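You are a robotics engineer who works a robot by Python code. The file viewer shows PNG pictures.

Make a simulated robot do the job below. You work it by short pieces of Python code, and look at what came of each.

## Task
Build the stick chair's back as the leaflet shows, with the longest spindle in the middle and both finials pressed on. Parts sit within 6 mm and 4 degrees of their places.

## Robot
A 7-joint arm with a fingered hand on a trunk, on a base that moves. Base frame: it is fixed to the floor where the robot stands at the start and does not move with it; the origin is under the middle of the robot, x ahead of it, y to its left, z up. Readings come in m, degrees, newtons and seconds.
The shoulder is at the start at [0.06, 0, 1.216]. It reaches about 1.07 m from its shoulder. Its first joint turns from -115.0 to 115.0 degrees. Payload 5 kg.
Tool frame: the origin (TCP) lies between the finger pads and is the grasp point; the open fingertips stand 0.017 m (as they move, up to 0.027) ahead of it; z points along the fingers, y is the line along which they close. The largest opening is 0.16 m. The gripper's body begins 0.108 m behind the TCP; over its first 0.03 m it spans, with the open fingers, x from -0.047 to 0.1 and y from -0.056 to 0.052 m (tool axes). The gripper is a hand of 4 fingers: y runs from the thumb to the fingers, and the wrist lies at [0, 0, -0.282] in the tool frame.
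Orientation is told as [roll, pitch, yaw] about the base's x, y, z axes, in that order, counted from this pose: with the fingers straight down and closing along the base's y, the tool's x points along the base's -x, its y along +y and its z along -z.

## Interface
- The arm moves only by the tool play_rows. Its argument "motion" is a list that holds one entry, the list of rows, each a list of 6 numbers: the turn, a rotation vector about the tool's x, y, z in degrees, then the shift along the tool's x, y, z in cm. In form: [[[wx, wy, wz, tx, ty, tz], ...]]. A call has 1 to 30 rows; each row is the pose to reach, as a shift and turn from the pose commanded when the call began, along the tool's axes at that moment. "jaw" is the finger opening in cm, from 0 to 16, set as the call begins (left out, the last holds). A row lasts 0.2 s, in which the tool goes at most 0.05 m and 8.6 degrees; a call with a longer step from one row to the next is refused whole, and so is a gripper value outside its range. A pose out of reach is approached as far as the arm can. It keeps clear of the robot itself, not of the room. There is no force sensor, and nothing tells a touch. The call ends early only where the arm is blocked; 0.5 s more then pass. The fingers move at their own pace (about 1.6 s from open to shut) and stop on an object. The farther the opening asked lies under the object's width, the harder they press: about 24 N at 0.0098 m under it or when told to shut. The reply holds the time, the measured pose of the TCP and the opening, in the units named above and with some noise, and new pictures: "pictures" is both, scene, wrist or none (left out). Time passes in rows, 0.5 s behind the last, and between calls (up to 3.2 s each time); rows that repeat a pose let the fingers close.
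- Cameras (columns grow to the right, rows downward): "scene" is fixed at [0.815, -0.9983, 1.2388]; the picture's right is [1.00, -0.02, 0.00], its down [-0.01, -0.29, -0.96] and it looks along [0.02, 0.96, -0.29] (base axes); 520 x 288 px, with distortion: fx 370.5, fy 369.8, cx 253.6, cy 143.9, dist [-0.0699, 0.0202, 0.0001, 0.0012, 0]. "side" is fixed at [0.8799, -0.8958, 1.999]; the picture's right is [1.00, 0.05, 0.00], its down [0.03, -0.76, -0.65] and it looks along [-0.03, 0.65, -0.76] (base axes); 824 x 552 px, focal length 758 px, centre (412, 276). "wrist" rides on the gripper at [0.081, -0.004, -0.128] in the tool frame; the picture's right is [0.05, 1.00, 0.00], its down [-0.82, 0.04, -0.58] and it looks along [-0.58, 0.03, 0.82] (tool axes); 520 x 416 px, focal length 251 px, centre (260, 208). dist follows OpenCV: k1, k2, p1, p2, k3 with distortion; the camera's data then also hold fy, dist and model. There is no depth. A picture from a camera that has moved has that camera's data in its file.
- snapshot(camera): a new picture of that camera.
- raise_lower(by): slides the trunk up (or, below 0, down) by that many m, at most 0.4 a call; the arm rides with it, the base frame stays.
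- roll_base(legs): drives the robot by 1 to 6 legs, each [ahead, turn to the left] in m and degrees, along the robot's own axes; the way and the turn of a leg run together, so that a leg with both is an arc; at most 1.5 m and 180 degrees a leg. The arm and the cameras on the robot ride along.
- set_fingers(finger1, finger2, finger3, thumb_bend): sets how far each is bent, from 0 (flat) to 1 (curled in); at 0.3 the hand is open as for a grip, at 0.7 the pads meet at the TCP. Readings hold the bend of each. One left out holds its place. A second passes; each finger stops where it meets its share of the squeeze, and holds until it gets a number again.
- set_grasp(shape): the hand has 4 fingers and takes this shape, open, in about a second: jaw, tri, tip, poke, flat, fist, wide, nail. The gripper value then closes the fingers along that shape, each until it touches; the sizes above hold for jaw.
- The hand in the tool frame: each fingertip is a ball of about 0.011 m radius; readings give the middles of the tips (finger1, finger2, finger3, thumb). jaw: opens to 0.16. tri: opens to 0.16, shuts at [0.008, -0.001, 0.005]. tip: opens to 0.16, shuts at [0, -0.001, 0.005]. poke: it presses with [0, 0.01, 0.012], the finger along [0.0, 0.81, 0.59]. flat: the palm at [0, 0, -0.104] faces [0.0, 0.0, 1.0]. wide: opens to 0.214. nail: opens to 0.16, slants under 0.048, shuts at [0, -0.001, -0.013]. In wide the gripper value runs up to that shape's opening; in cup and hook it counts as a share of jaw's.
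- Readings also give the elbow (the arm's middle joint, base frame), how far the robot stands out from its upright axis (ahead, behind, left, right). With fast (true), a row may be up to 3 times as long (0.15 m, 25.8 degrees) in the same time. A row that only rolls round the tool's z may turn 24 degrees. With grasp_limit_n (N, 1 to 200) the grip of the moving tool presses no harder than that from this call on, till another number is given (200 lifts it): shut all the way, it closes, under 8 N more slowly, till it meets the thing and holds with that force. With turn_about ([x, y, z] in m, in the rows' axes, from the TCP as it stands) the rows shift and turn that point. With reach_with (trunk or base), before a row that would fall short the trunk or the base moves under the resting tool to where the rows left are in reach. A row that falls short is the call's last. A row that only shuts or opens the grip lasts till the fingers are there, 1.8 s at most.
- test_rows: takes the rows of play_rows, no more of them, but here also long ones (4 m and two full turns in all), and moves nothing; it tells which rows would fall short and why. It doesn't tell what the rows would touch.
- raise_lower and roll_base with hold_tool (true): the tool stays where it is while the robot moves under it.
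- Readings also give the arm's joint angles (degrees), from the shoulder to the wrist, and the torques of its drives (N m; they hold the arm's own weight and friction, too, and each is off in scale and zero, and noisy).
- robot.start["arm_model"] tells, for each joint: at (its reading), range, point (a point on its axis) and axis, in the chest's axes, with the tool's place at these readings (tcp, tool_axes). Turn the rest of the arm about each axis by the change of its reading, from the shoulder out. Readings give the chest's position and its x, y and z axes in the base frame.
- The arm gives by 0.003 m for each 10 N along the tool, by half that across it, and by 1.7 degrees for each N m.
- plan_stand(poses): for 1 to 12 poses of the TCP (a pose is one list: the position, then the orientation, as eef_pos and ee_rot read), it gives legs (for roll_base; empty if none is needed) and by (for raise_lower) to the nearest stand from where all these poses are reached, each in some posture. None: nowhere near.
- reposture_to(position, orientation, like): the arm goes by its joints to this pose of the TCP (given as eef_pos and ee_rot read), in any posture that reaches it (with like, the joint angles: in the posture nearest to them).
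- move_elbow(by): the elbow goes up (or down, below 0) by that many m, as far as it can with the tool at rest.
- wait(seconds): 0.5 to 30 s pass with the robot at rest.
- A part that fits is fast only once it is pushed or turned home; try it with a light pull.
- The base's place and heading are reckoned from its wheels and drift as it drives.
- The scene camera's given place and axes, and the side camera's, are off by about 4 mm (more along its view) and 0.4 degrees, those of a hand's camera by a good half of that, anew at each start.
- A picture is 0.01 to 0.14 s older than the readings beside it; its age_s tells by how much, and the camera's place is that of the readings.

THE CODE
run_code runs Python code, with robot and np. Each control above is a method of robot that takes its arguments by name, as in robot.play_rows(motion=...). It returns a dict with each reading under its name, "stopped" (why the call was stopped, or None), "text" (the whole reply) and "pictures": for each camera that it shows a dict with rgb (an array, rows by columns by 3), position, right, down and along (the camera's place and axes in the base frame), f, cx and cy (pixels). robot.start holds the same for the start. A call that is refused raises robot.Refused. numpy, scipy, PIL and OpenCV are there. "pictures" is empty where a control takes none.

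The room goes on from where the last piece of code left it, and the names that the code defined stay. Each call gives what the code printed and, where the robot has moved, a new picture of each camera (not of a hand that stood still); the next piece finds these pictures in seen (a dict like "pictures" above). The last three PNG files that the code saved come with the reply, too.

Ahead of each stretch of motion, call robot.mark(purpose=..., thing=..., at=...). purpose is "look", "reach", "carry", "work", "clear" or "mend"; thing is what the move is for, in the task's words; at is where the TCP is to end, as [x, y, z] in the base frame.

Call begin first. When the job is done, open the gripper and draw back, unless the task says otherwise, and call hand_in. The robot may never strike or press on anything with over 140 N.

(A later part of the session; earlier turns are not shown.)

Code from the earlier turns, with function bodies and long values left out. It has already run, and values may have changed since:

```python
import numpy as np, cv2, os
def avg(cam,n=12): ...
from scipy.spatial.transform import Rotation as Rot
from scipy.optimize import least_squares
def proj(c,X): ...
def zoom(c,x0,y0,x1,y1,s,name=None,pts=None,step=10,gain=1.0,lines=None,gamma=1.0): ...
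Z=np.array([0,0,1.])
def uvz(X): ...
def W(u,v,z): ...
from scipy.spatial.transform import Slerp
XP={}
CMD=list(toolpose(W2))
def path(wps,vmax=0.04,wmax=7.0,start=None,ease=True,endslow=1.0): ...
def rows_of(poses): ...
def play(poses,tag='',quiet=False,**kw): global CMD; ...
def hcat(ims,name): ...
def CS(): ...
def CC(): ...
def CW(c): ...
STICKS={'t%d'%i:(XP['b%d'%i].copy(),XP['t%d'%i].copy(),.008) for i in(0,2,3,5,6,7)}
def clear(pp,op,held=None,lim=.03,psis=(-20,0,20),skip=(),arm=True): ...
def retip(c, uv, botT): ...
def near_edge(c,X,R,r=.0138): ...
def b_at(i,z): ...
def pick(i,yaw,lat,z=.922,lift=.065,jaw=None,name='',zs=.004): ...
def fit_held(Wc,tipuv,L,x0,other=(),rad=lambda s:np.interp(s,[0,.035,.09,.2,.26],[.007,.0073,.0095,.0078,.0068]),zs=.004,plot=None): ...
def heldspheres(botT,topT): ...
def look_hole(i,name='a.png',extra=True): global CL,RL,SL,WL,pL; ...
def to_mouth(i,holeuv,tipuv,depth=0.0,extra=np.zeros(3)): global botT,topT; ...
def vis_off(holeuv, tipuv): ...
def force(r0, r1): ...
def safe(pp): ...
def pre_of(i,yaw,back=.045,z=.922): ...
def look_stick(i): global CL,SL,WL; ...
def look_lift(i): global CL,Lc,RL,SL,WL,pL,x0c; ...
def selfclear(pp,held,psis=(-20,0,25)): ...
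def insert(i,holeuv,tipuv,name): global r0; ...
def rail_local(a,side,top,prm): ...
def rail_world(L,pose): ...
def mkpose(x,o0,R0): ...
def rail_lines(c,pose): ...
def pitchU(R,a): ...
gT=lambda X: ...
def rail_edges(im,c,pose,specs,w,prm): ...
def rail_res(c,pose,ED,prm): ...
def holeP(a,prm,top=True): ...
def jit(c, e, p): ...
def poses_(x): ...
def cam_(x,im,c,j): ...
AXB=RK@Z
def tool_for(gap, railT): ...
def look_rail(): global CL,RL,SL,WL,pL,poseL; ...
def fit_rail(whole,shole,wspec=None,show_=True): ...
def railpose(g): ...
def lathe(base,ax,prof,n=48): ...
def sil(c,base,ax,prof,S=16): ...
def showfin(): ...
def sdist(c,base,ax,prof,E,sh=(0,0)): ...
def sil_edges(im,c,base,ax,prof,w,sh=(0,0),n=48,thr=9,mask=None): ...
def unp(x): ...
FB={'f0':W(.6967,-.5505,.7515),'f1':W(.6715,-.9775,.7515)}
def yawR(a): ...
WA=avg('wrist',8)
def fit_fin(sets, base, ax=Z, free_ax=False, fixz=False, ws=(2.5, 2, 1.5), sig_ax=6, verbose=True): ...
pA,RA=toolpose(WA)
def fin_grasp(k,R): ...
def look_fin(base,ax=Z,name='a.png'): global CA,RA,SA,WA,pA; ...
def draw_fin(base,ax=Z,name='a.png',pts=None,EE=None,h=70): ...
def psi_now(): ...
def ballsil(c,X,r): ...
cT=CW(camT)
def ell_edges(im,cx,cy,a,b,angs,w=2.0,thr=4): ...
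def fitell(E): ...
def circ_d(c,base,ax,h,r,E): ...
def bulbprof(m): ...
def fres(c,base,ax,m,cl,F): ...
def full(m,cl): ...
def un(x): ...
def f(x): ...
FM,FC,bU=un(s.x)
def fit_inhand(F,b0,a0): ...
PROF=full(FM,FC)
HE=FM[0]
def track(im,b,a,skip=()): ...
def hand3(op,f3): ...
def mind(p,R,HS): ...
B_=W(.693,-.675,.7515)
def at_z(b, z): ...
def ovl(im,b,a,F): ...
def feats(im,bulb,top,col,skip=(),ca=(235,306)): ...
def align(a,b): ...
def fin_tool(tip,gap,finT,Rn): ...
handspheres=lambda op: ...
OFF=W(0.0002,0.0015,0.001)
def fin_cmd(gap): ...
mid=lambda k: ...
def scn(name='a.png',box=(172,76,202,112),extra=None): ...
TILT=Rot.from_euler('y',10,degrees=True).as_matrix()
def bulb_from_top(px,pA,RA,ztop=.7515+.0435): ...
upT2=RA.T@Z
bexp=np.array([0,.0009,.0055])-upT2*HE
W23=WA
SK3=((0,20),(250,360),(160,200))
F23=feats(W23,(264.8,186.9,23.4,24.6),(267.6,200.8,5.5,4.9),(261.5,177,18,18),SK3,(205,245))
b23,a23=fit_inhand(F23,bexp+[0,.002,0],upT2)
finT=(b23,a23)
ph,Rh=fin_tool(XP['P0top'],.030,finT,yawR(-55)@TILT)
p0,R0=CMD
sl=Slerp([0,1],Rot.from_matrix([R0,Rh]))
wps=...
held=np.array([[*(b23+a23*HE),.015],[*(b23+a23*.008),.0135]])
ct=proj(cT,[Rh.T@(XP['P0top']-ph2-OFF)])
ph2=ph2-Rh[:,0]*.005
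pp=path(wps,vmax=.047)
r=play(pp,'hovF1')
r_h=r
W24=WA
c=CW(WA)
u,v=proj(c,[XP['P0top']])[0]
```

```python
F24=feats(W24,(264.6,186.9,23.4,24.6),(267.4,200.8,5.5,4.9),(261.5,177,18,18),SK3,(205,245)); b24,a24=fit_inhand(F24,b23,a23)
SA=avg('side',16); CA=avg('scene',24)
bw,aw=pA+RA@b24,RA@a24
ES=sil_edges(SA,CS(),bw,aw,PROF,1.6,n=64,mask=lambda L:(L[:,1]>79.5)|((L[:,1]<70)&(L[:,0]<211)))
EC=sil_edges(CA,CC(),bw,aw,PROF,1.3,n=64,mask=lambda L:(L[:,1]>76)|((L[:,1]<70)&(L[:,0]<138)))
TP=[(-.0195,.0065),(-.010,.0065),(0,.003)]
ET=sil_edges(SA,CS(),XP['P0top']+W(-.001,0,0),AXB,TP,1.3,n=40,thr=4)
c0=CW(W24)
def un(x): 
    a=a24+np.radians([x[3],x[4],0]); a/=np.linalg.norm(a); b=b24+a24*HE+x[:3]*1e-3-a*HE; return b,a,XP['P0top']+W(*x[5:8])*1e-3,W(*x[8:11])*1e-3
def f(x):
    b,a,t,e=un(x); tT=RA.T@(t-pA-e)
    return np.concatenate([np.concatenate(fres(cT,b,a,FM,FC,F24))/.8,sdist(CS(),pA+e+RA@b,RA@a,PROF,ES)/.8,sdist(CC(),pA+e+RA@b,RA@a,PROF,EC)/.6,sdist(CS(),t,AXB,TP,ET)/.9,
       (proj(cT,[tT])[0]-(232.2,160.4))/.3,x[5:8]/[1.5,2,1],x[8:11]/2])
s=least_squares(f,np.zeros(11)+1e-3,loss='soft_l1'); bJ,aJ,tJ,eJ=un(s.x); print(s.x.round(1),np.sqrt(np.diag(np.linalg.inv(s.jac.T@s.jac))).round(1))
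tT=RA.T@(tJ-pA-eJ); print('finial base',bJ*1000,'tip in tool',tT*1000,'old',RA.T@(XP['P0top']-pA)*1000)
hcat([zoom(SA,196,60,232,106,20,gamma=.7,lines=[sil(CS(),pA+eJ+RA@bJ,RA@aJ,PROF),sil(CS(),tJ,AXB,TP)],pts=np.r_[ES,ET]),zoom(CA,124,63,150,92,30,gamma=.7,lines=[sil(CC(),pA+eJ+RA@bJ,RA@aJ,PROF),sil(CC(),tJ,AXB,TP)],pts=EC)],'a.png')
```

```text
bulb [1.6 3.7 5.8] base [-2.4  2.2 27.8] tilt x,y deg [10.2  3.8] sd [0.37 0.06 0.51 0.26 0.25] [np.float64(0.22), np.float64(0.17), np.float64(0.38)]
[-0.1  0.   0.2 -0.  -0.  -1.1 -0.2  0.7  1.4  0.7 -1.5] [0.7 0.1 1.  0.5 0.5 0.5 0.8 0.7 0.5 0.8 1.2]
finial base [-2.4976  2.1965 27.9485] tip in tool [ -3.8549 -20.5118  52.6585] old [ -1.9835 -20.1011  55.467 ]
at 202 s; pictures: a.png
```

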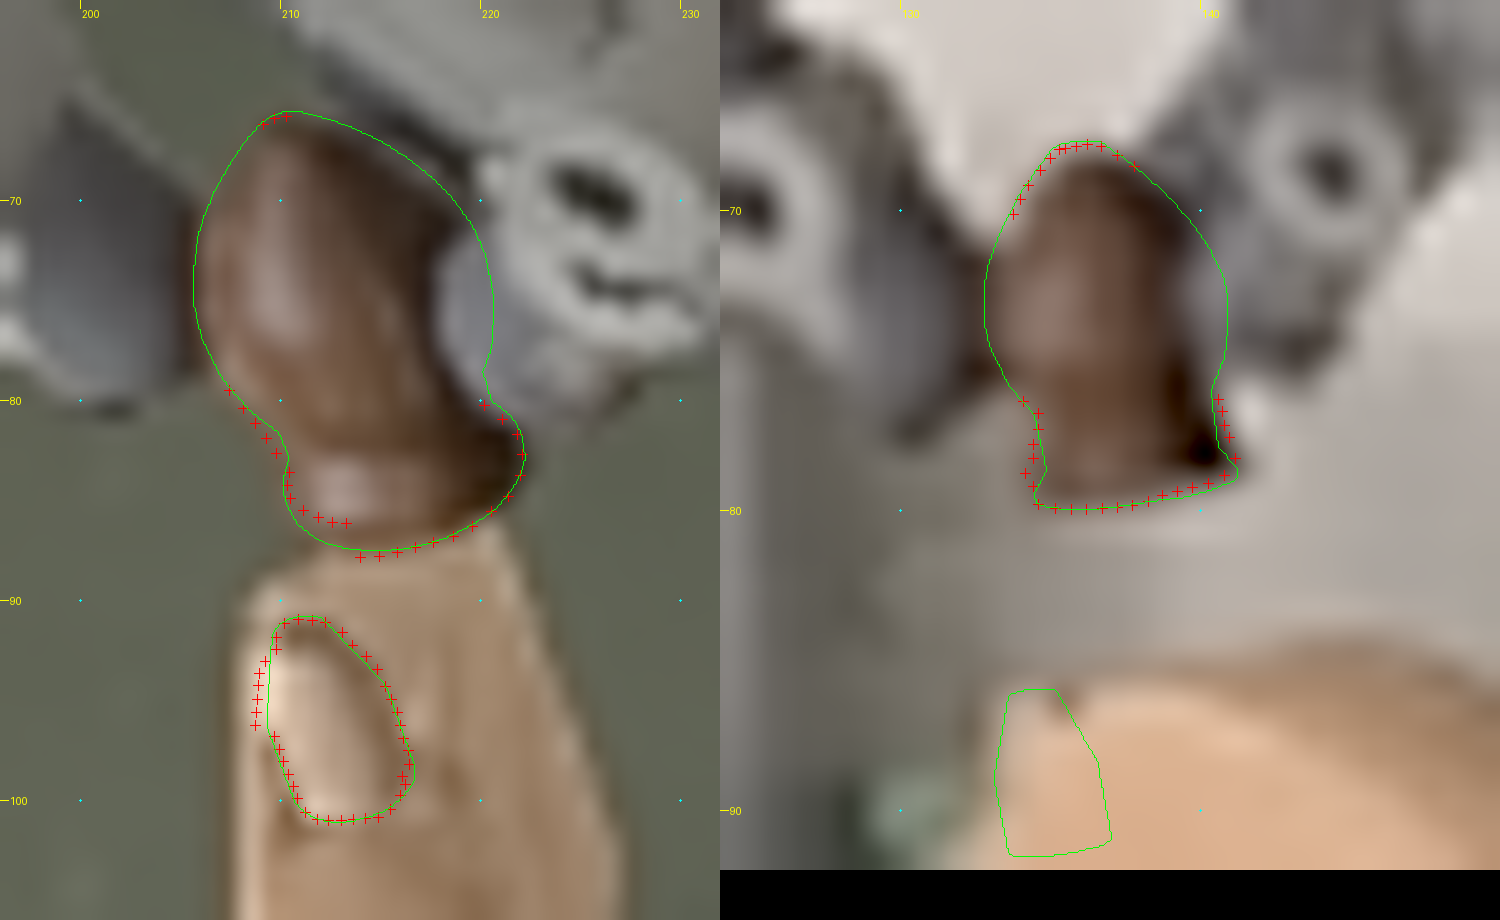

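```python
finT=(bJ,aJ); tip=pA+RA@tT; dp=pA-CMD[0]; dR=RA@CMD[1].T; RA0=RA.copy()
def fin_cmd(gap):
    p,R=fin_tool(tip,gap,finT,RA0); return p-dp,dR.T@R
pe,Re=fin_cmd(.016); print(uvz(pe-CMD[0])*1000, Rot.from_matrix(Re@CMD[1].T).magnitude()*57.3)
mid=lambda k:(CMD[0]+(pe-CMD[0])*k,Slerp([0,1],Rot.from_matrix([CMD[1],Re]))(k).as_matrix())
pp=[mid(.35),mid(.85)]+[fin_cmd(g) for g in(.011,.006,.002,-.002,-.006,-.010)]
safe(pp); r=play(pp,'onF1'); print(r['bend'],force(r_h,r)); r_on=r
look_fin(B_); W25=WA
def scn2(name='a.png'):
    st=tJ-AXB*.0195
    hcat([zoom(SA,194,68,234,112,16,gamma=.7,lines=[sil(CS(),st,AXB,PROF)]),zoom(CA,122,68,150,98,23,gamma=.7,lines=[sil(CC(),st,AXB,PROF)]),zoom(WA,215,130,305,230,6.6,gamma=.7,lines=[sil(cT,b24,a24,PROF),proj(cT,lathe(b24,a24,PROF)[-1])])],name)
scn2()
```

```text
[ -8.6635  19.209  -10.876 ] 0.3313071297474336
stopped None t 203.8 pos [0.4074, 0.41, 1.0663] uvz [0.5777 0.017  1.0663] rot [7.0, 15.3, -100.3] open 0.0133 
 q [-81.9, 94.2, -112.9, 68.5, 63.8, 113.6, 34.1] tq [-0.73, -32.93, -15.22, 4.41, -0.12, -0.37, -0.36] 
 tips [[0.03, 0.002, 0.0041], [0.0001, 0.0242, 0.0074], [-0.0297, 0.0954, 0.0047], [0.0006, -0.0231, 0.0035]] chest [0.3657, -0.3785, 1.2269] base [0.3667, -0.378, 44.2]
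 err uvz mm [0.25 2.94 0.91] rot uvz deg [ 0.25  0.02 -0.1 ] 
[0.73, 0.63, 0.27, 0.66] [ 2.5  2.9 -1.1]
at 204 s; pictures: scene, wrist, side, a.png
```

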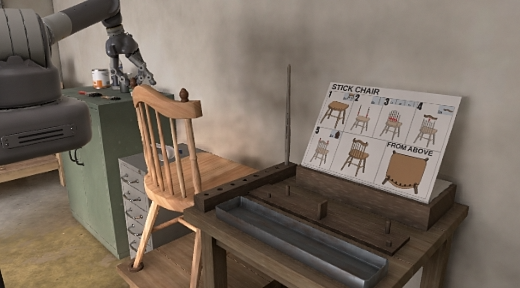

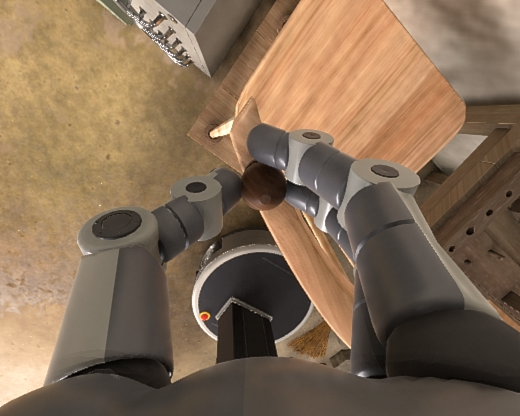

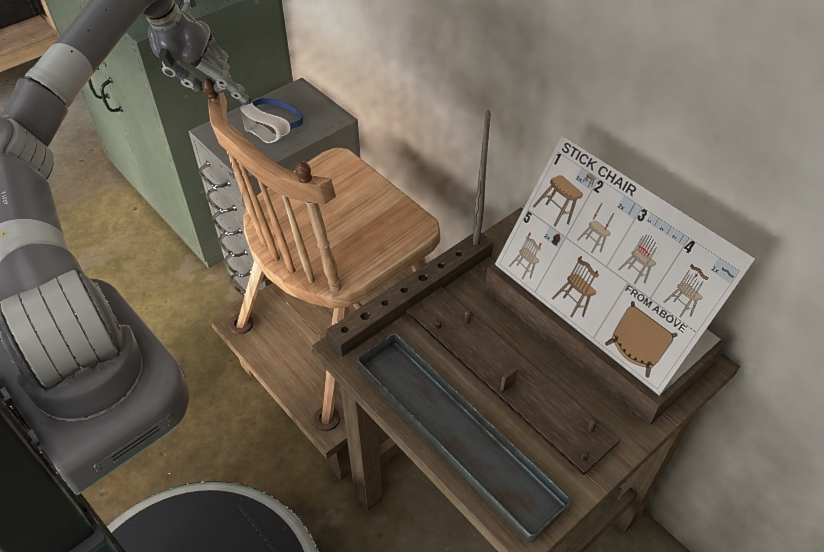

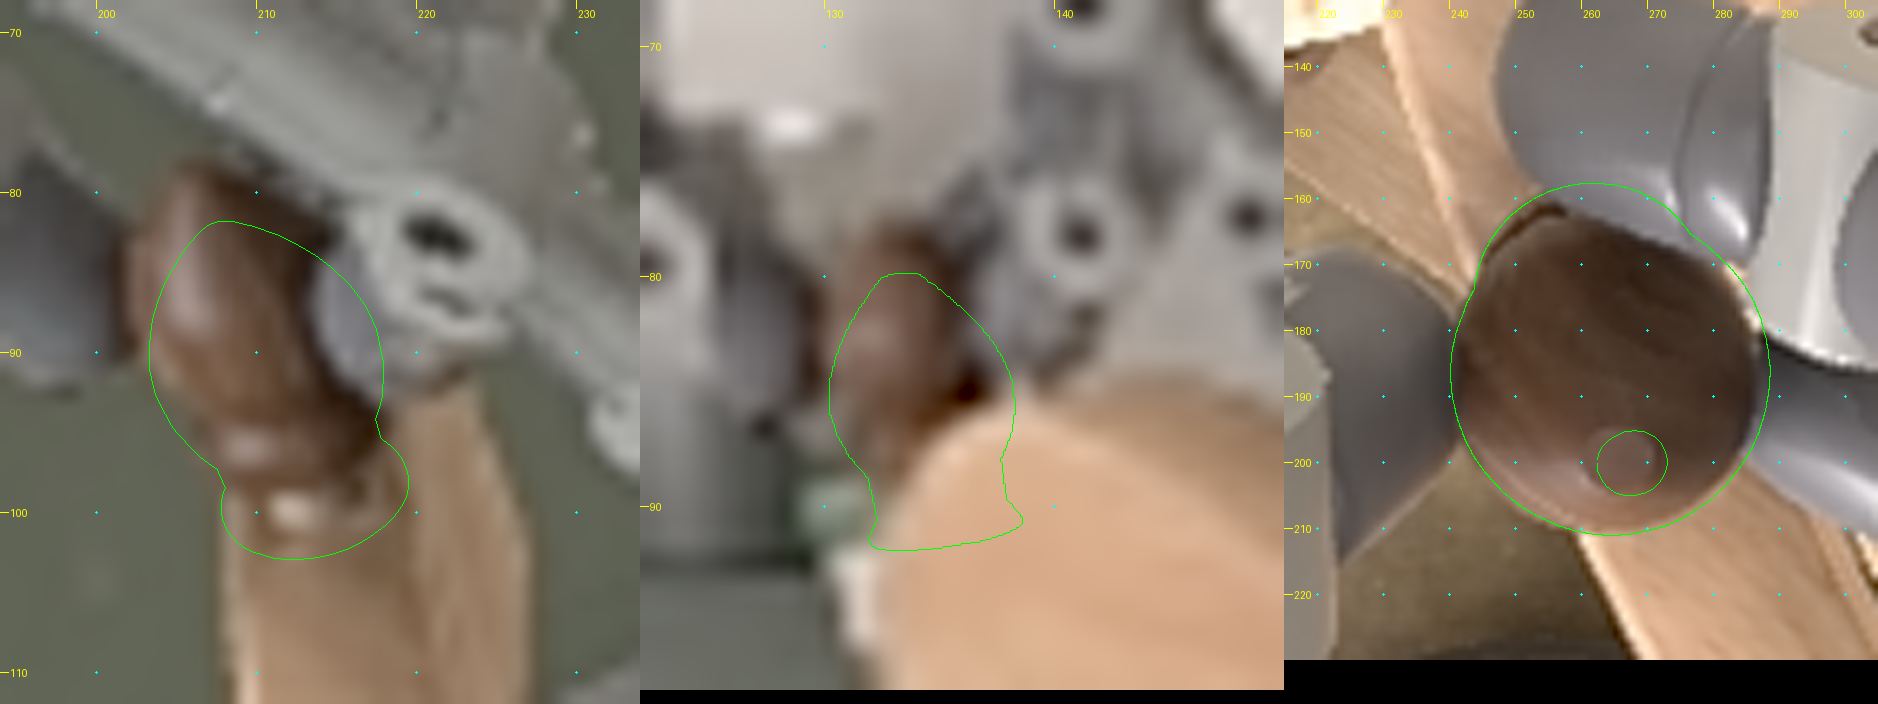

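```python
p0,R0=CMD
pp=[(p0-AXB*d,R0) for d in(.0005,.002,.005,.008,.011,.0135,.015)]
safe(pp); robot.mark(purpose='work',thing='second finial',at=[float(x) for x in pp[-1][0]])
r=play(pp,'pressF1',grasp_limit_n=200); print(r['bend'],force(r_on,r)); r_p1=r
look_fin(B_); W26=WA; S26=SA; scn2()
```

```text
stopped None t 205.3 pos [0.4085, 0.4101, 1.055] uvz [0.5786 0.0163 1.055 ] rot [7.1, 15.6, -100.2] open 0.0118 
 q [-81.9, 94.5, -112.9, 68.6, 64.1, 113.1, 34.4] tq [-0.47, -28.52, -11.66, 3.85, -0.01, -0.01, -0.22] 
 tips [[0.0296, -0.0111, -0.001], [-0.0003, 0.0263, 0.0069], [-0.0295, 0.0946, 0.0042], [-0.0006, -0.0191, 0.003]] chest [0.3664, -0.3786, 1.2186] base [0.3667, -0.378, 44.2]
 err uvz mm [-0.34  2.15  4.14] rot uvz deg [ 0.27 -0.4  -0.11] 
[0.78, 0.62, 0.27, 0.66] [-0.1  0.3  7.5]
at 206 s; pictures: scene, wrist, side, a.png
```

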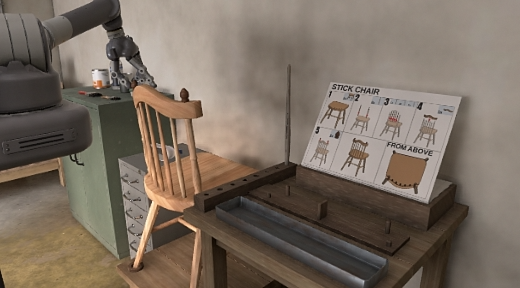

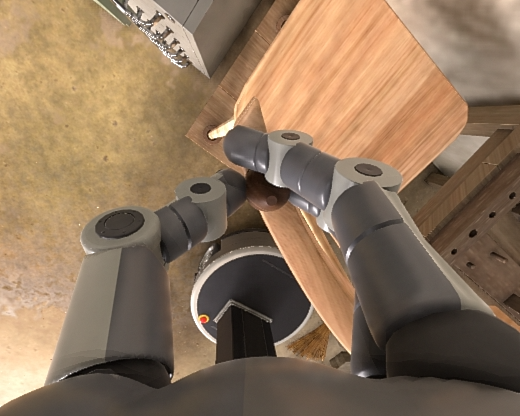

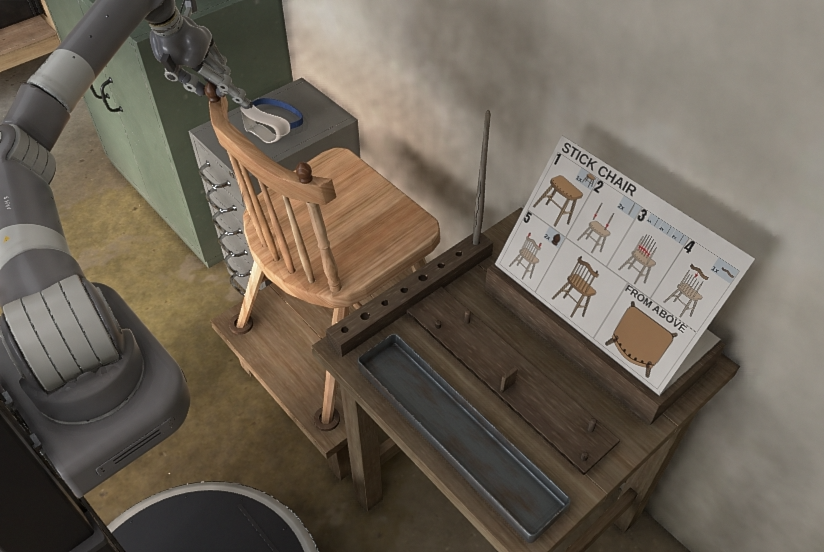

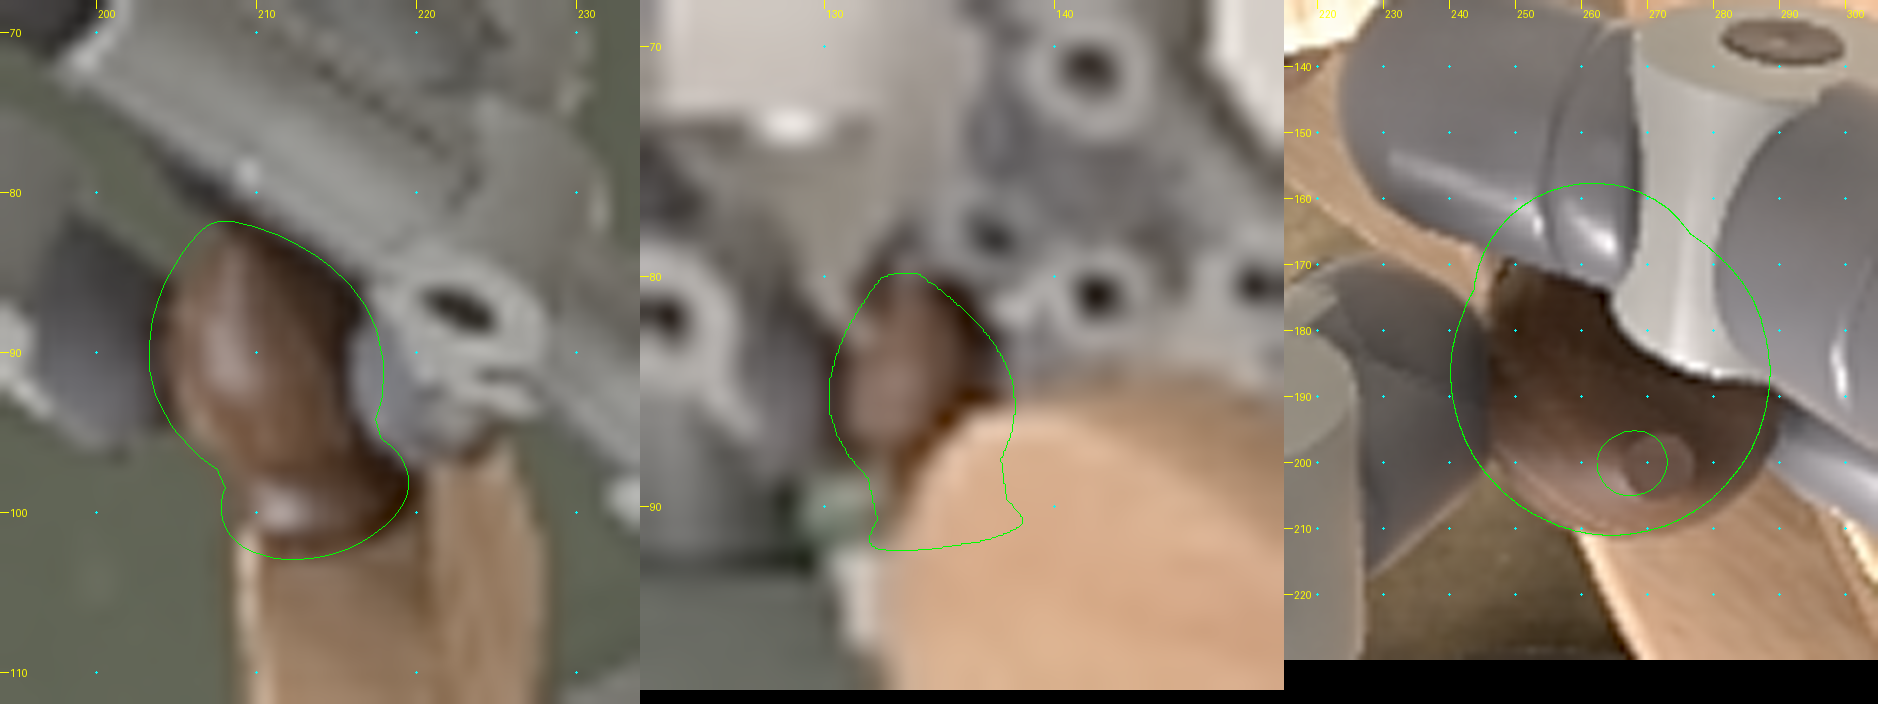

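```python
p0,R0=CMD; lat=R0@np.array([0,.0026,0])
pp=[(p0,R0)]+[(p0+AXB*d+lat*k,R0) for d,k in((.003,0),(.012,.5),(.020,1),(.0225,1))]
safe(pp); robot.mark(purpose='reach',thing='second finial',at=[float(x) for x in pp[-1][0]])
r=play(pp,'relF1',jaw=3.8); r_free=r
look_fin(B_); W27=WA; S27=SA; C27=CA; scn2()
zoom(WA,215,140,305,230,10,'b.png',gamma=.6)
```

```text
stopped None t 207.6 pos [0.4093, 0.4085, 1.0738] uvz [0.5781 0.0146 1.0738] rot [7.0, 15.3, -100.2] open 0.0391 
 q [-81.8, 92.3, -112.6, 68.3, 61.8, 114.2, 33.3] tq [-0.48, -32.97, -14.95, 3.32, -0.14, -0.27, -0.3] 
 tips [[0.0307, 0.0289, 0.0053], [-0.0003, 0.0307, 0.006], [-0.0303, 0.1246, -0.015], [-0.0004, -0.0326, 0.0035]] chest [0.3662, -0.378, 1.2165] base [0.3667, -0.378, 44.2]
 err uvz mm [ 0.76  1.29 -0.34] rot uvz deg [ 0.35  0.01 -0.08]
at 208 s; pictures: scene, wrist, side, a.png, b.png
```

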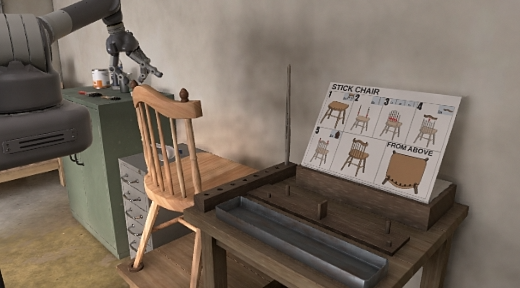

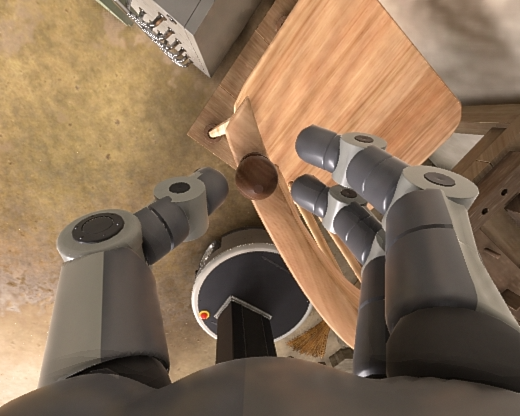

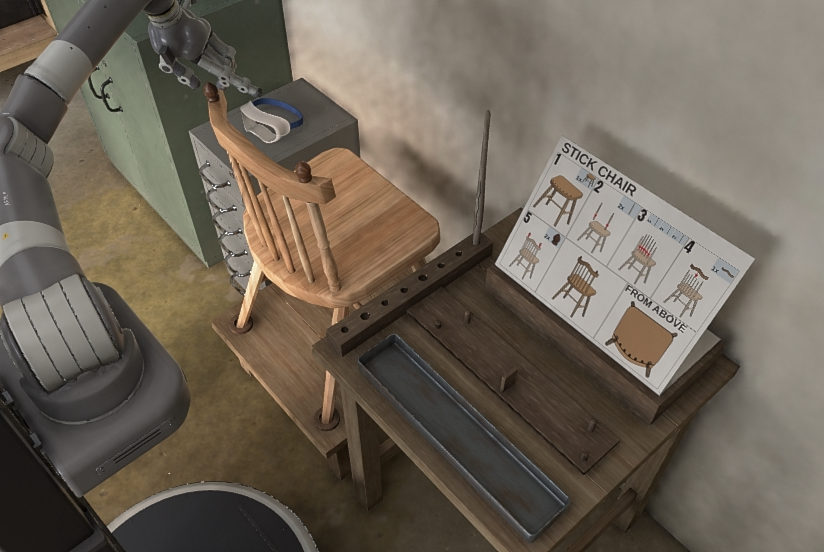

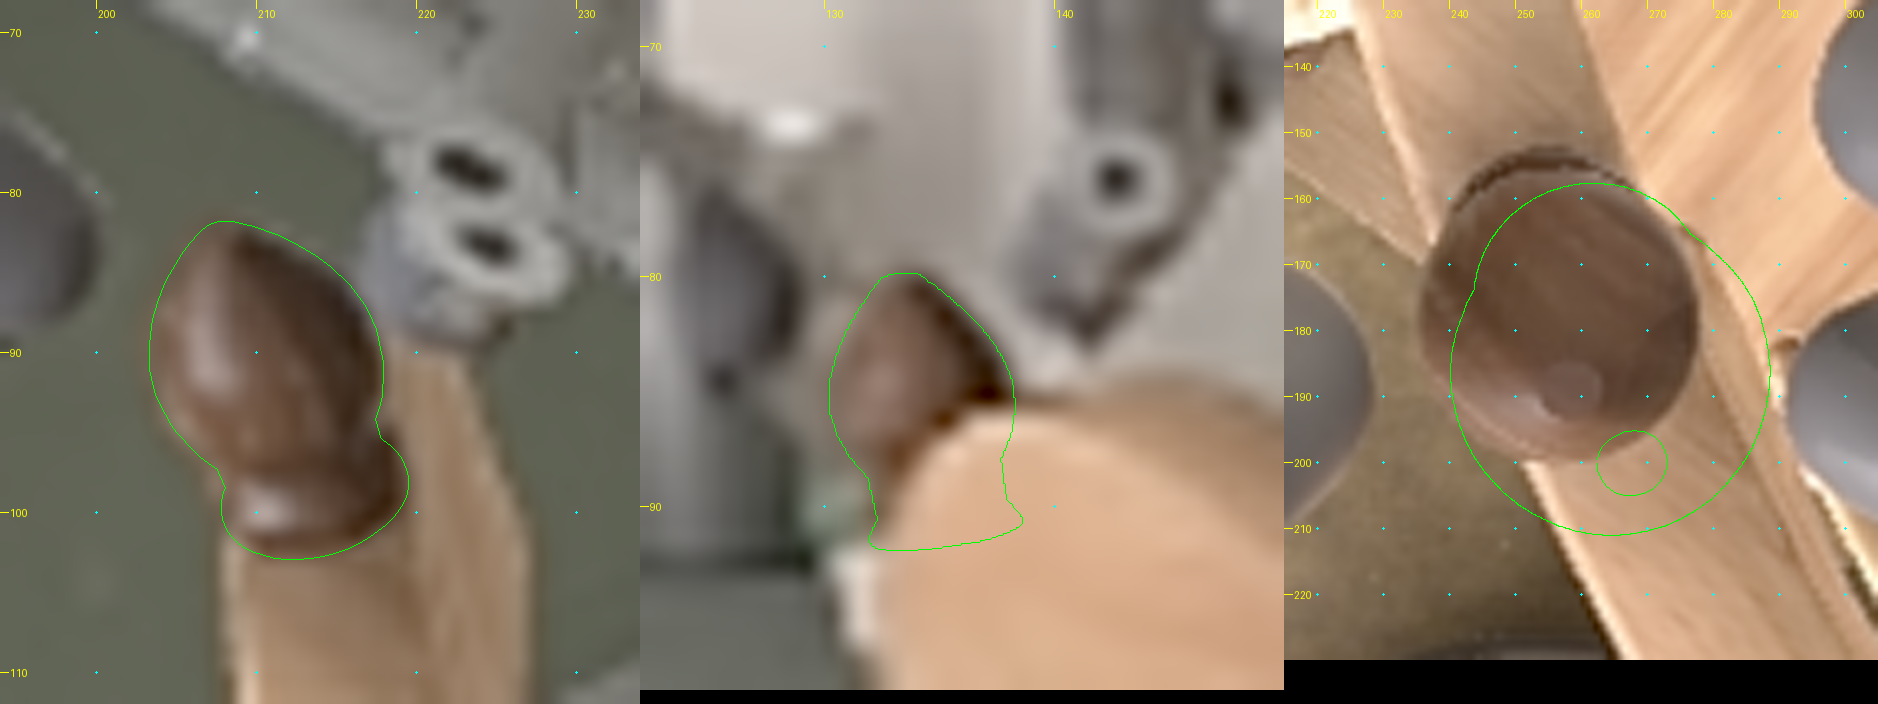

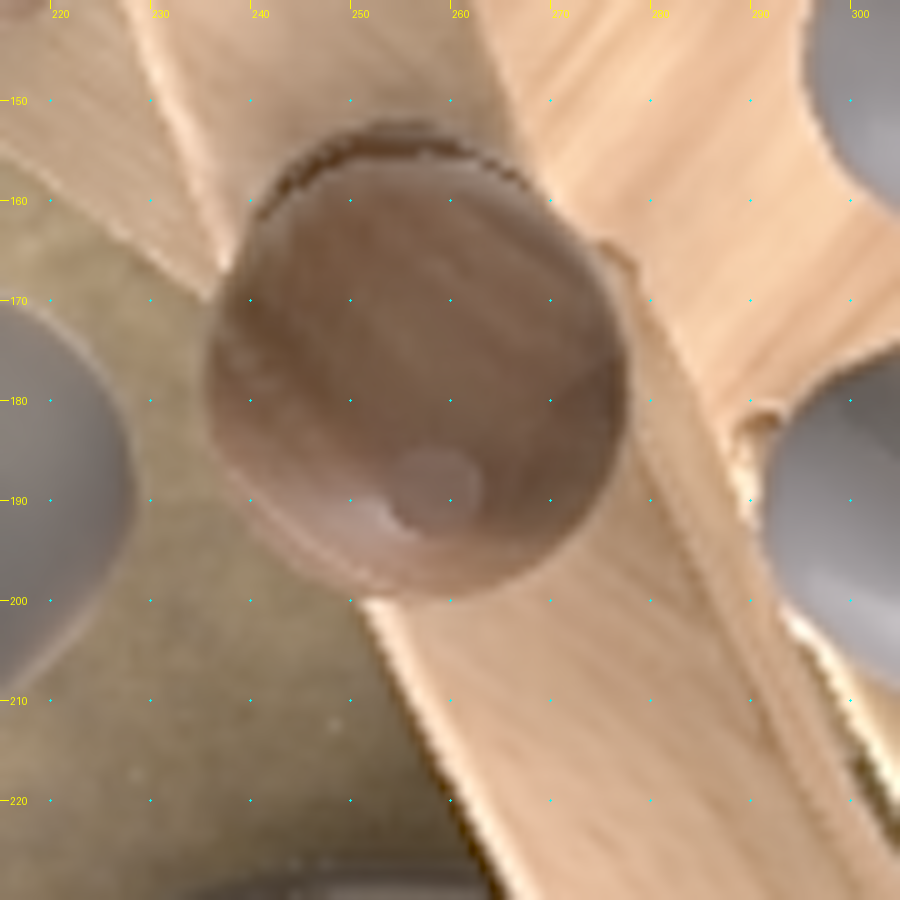

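```python
p0,R0=CMD; lat=R0@np.array([0,-.0006,0])
pp=[(p0+lat-AXB*d,R0) for d in(0,0,.0005,.001,.0015,.002,.003,.0045,.006,.008,.010,.012,.013)]
safe(pp); robot.mark(purpose='work',thing='second finial',at=[float(x) for x in pp[-1][0]])
r=play(pp,'topF1',jaw=0); print(r['bend'],force(r_free,r)); r_t=r
look_fin(B_); W28=WA; S28=SA; scn2()
hcat([zoom(x,194,68,234,112,18,gamma=.7) for x in(S27,S28)],'b.png')
```

```text
stopped None t 211.4 pos [0.4103, 0.4068, 1.0719] uvz [0.5776 0.0127 1.0719] rot [7.3, 15.5, -100.1] open 0.011 
 q [-81.9, 92.6, -112.4, 68.3, 62.2, 113.4, 33.8] tq [0.11, -20.71, -6.09, 2.39, -0.2, 0.39, -0.27] 
 tips [[0.0301, 0.0071, 0.0055], [-0.0005, 0.0158, 0.006], [-0.0296, 0.1164, -0.0083], [-0.0005, -0.0171, 0.0028]] chest [0.3666, -0.3786, 1.2172] base [0.3667, -0.3781, 44.2]
 err uvz mm [-1.72  1.31 10.56] rot uvz deg [ 0.28 -0.37 -0.01] 
[0.72, 0.67, 0.1, 0.66] [ 0.2  1.8 19.9]
at 211 s; pictures: scene, wrist, side, a.png, b.png
```

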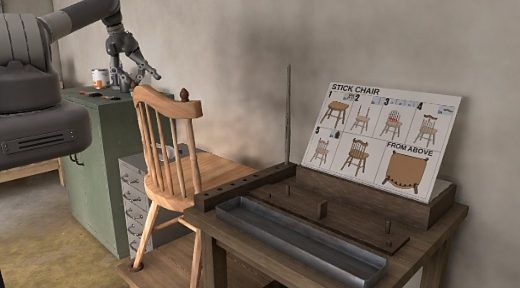

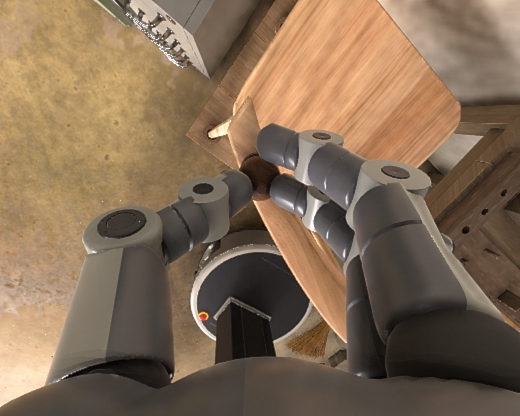

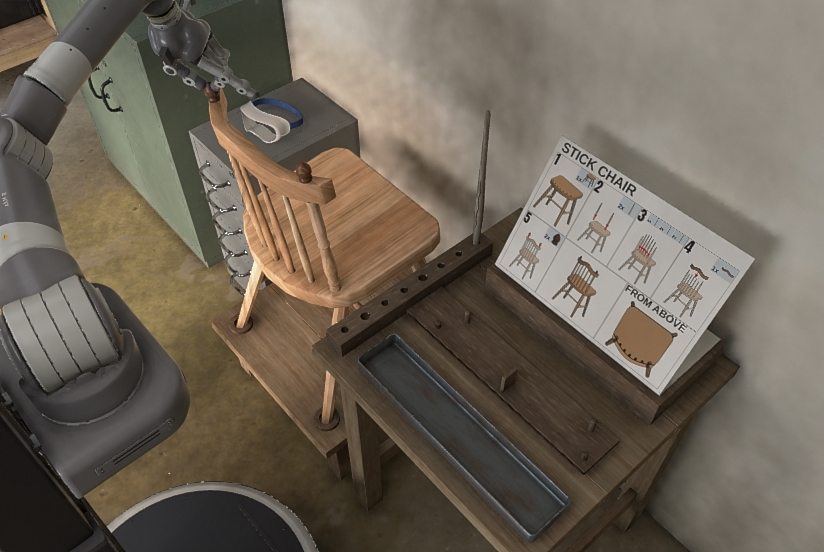

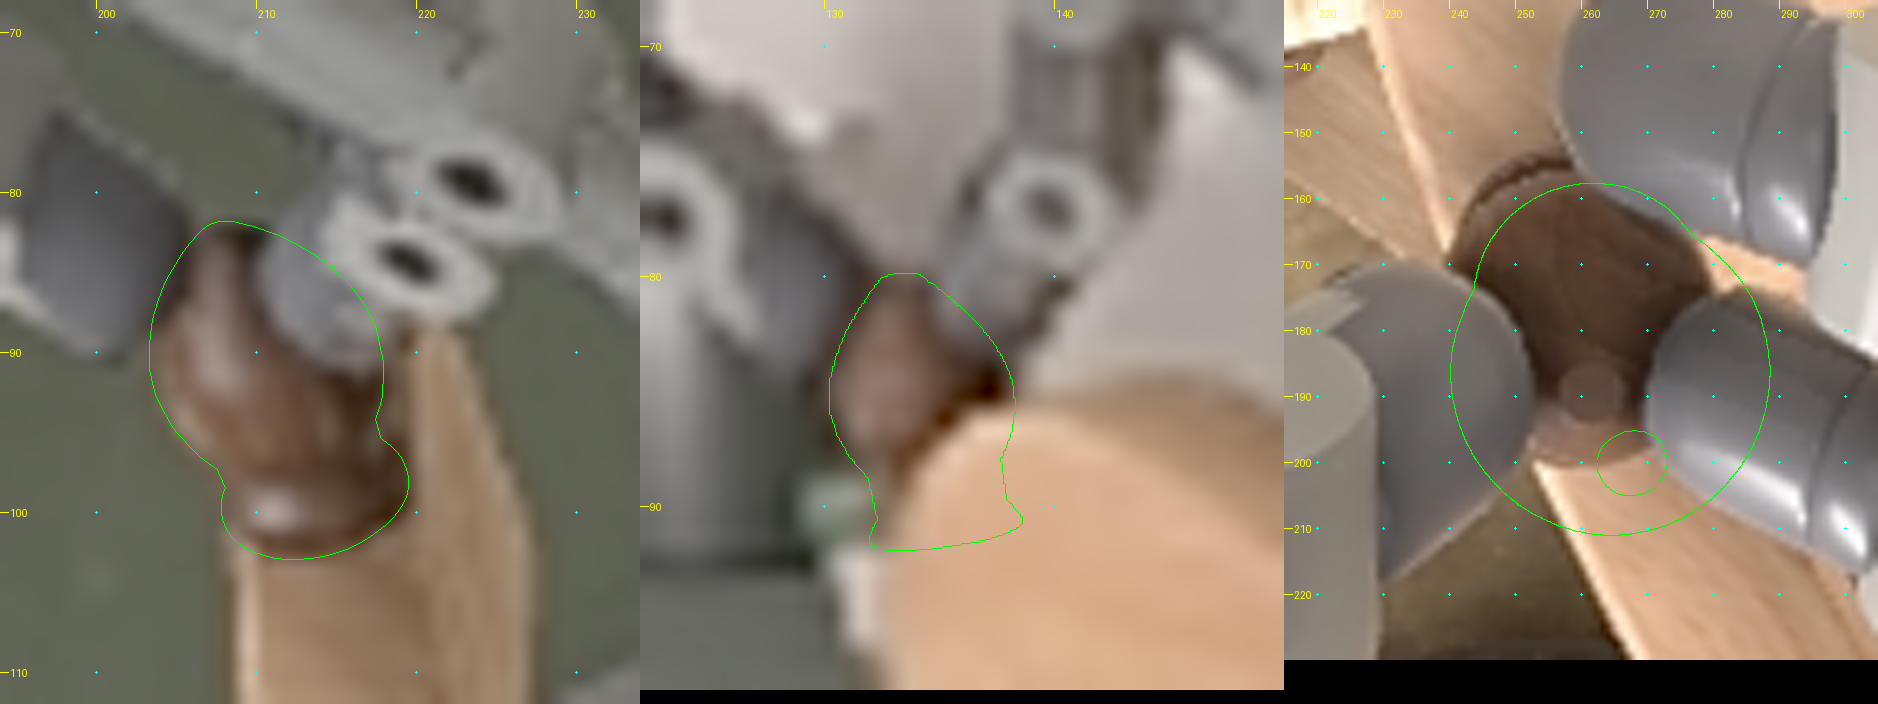

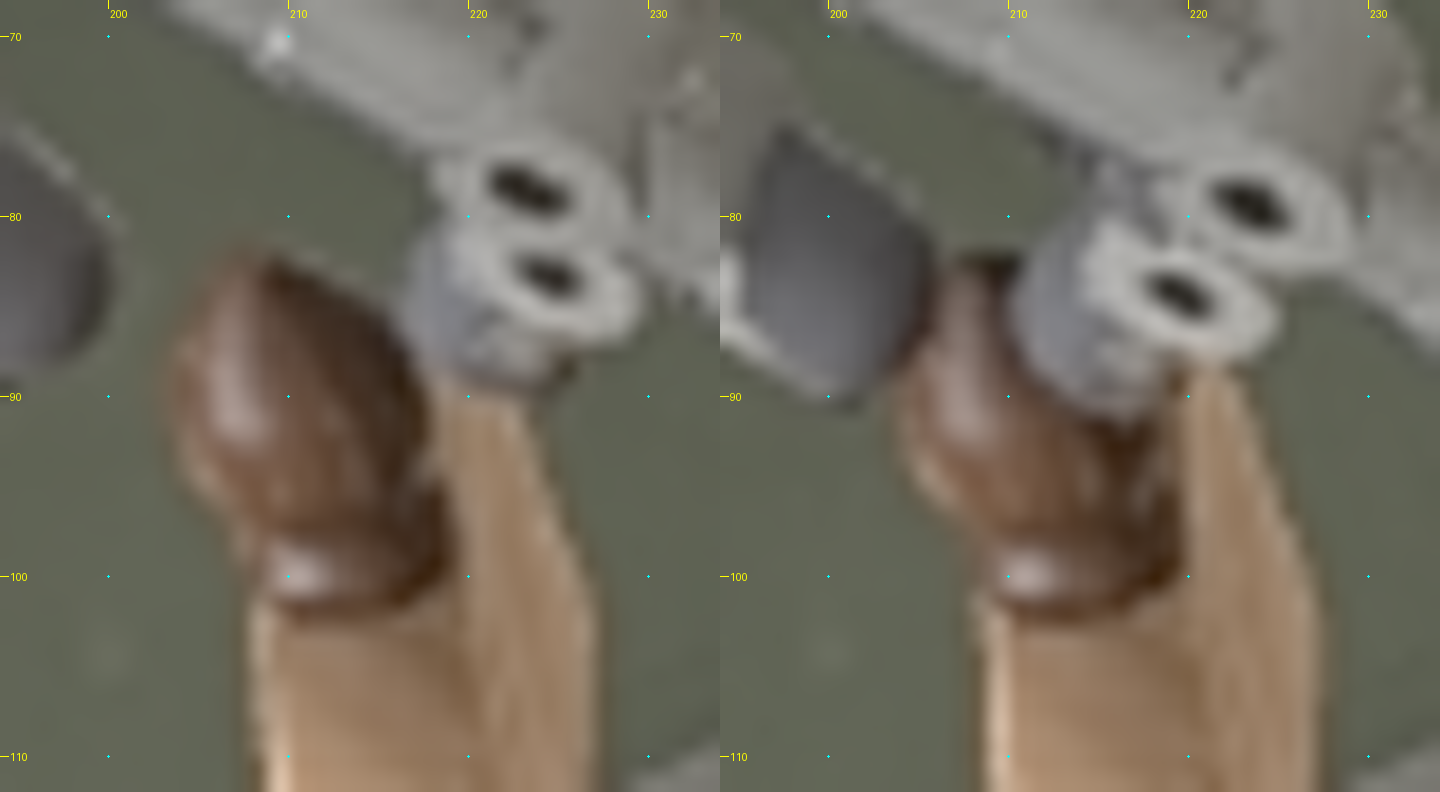

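```python
p0,R0=CMD; pe=W(.45,-.06,1.23)
st0=tJ-AXB*.0195; STICKS['F0']=(st0+AXB*.012,st0+AXB*.031,.015)
robot.mark(purpose='clear',thing='second finial',at=[float(x) for x in pe])
pp1=[(p0+AXB*d,R0) for d in(.010,.028,.05)]
pp2=path([(p0+AXB*.10+W(-.015,-.005,0),R0),(pe,R0)],vmax=.045,start=pp1[-1]); safe(pp1+pp2); clear(pp2,.10,lim=.05,psis=(-110,-90))
r=play(pp1,'offF1',quiet=True); r=play(pp2,'away',jaw=10)
SZ=avg('side',16); CZ=avg('scene',24); WZ=avg('wrist',8)
zoom(SZ,180,60,450,330,4.5,'a.png',step=0,gamma=.85); zoom(CZ,110,65,270,225,7.5,'b.png',step=0,gamma=.85)
```

```text
clear: 
 err uvz mm [0.33 1.93 1.5 ] rot uvz deg [ 0.12  0.03 -0.  ] 
stopped None t 214.3 pos [0.3668, 0.2654, 1.2295] uvz [ 0.4488 -0.06    1.2295] rot [7.0, 15.3, -100.2] open 0.0977 
 q [-100.7, 77.9, -116.8, 89.1, 35.3, 123.7, 18.3] tq [-0.01, -26.7, -15.38, -1.74, 0.06, -0.16, -0.29] 
 tips [[0.0304, 0.0596, 0.0073], [0.0, 0.06, 0.0074], [-0.0301, 0.1248, -0.0149], [0.0005, -0.062, 0.0042]] chest [0.3668, -0.3773, 1.2186] base [0.3667, -0.378, 44.2]
 err uvz mm [0.52 2.99 0.61] rot uvz deg [ 0.28 -0.11  0.07]
at 214 s; pictures: scene, wrist, side, a.png, b.png
```

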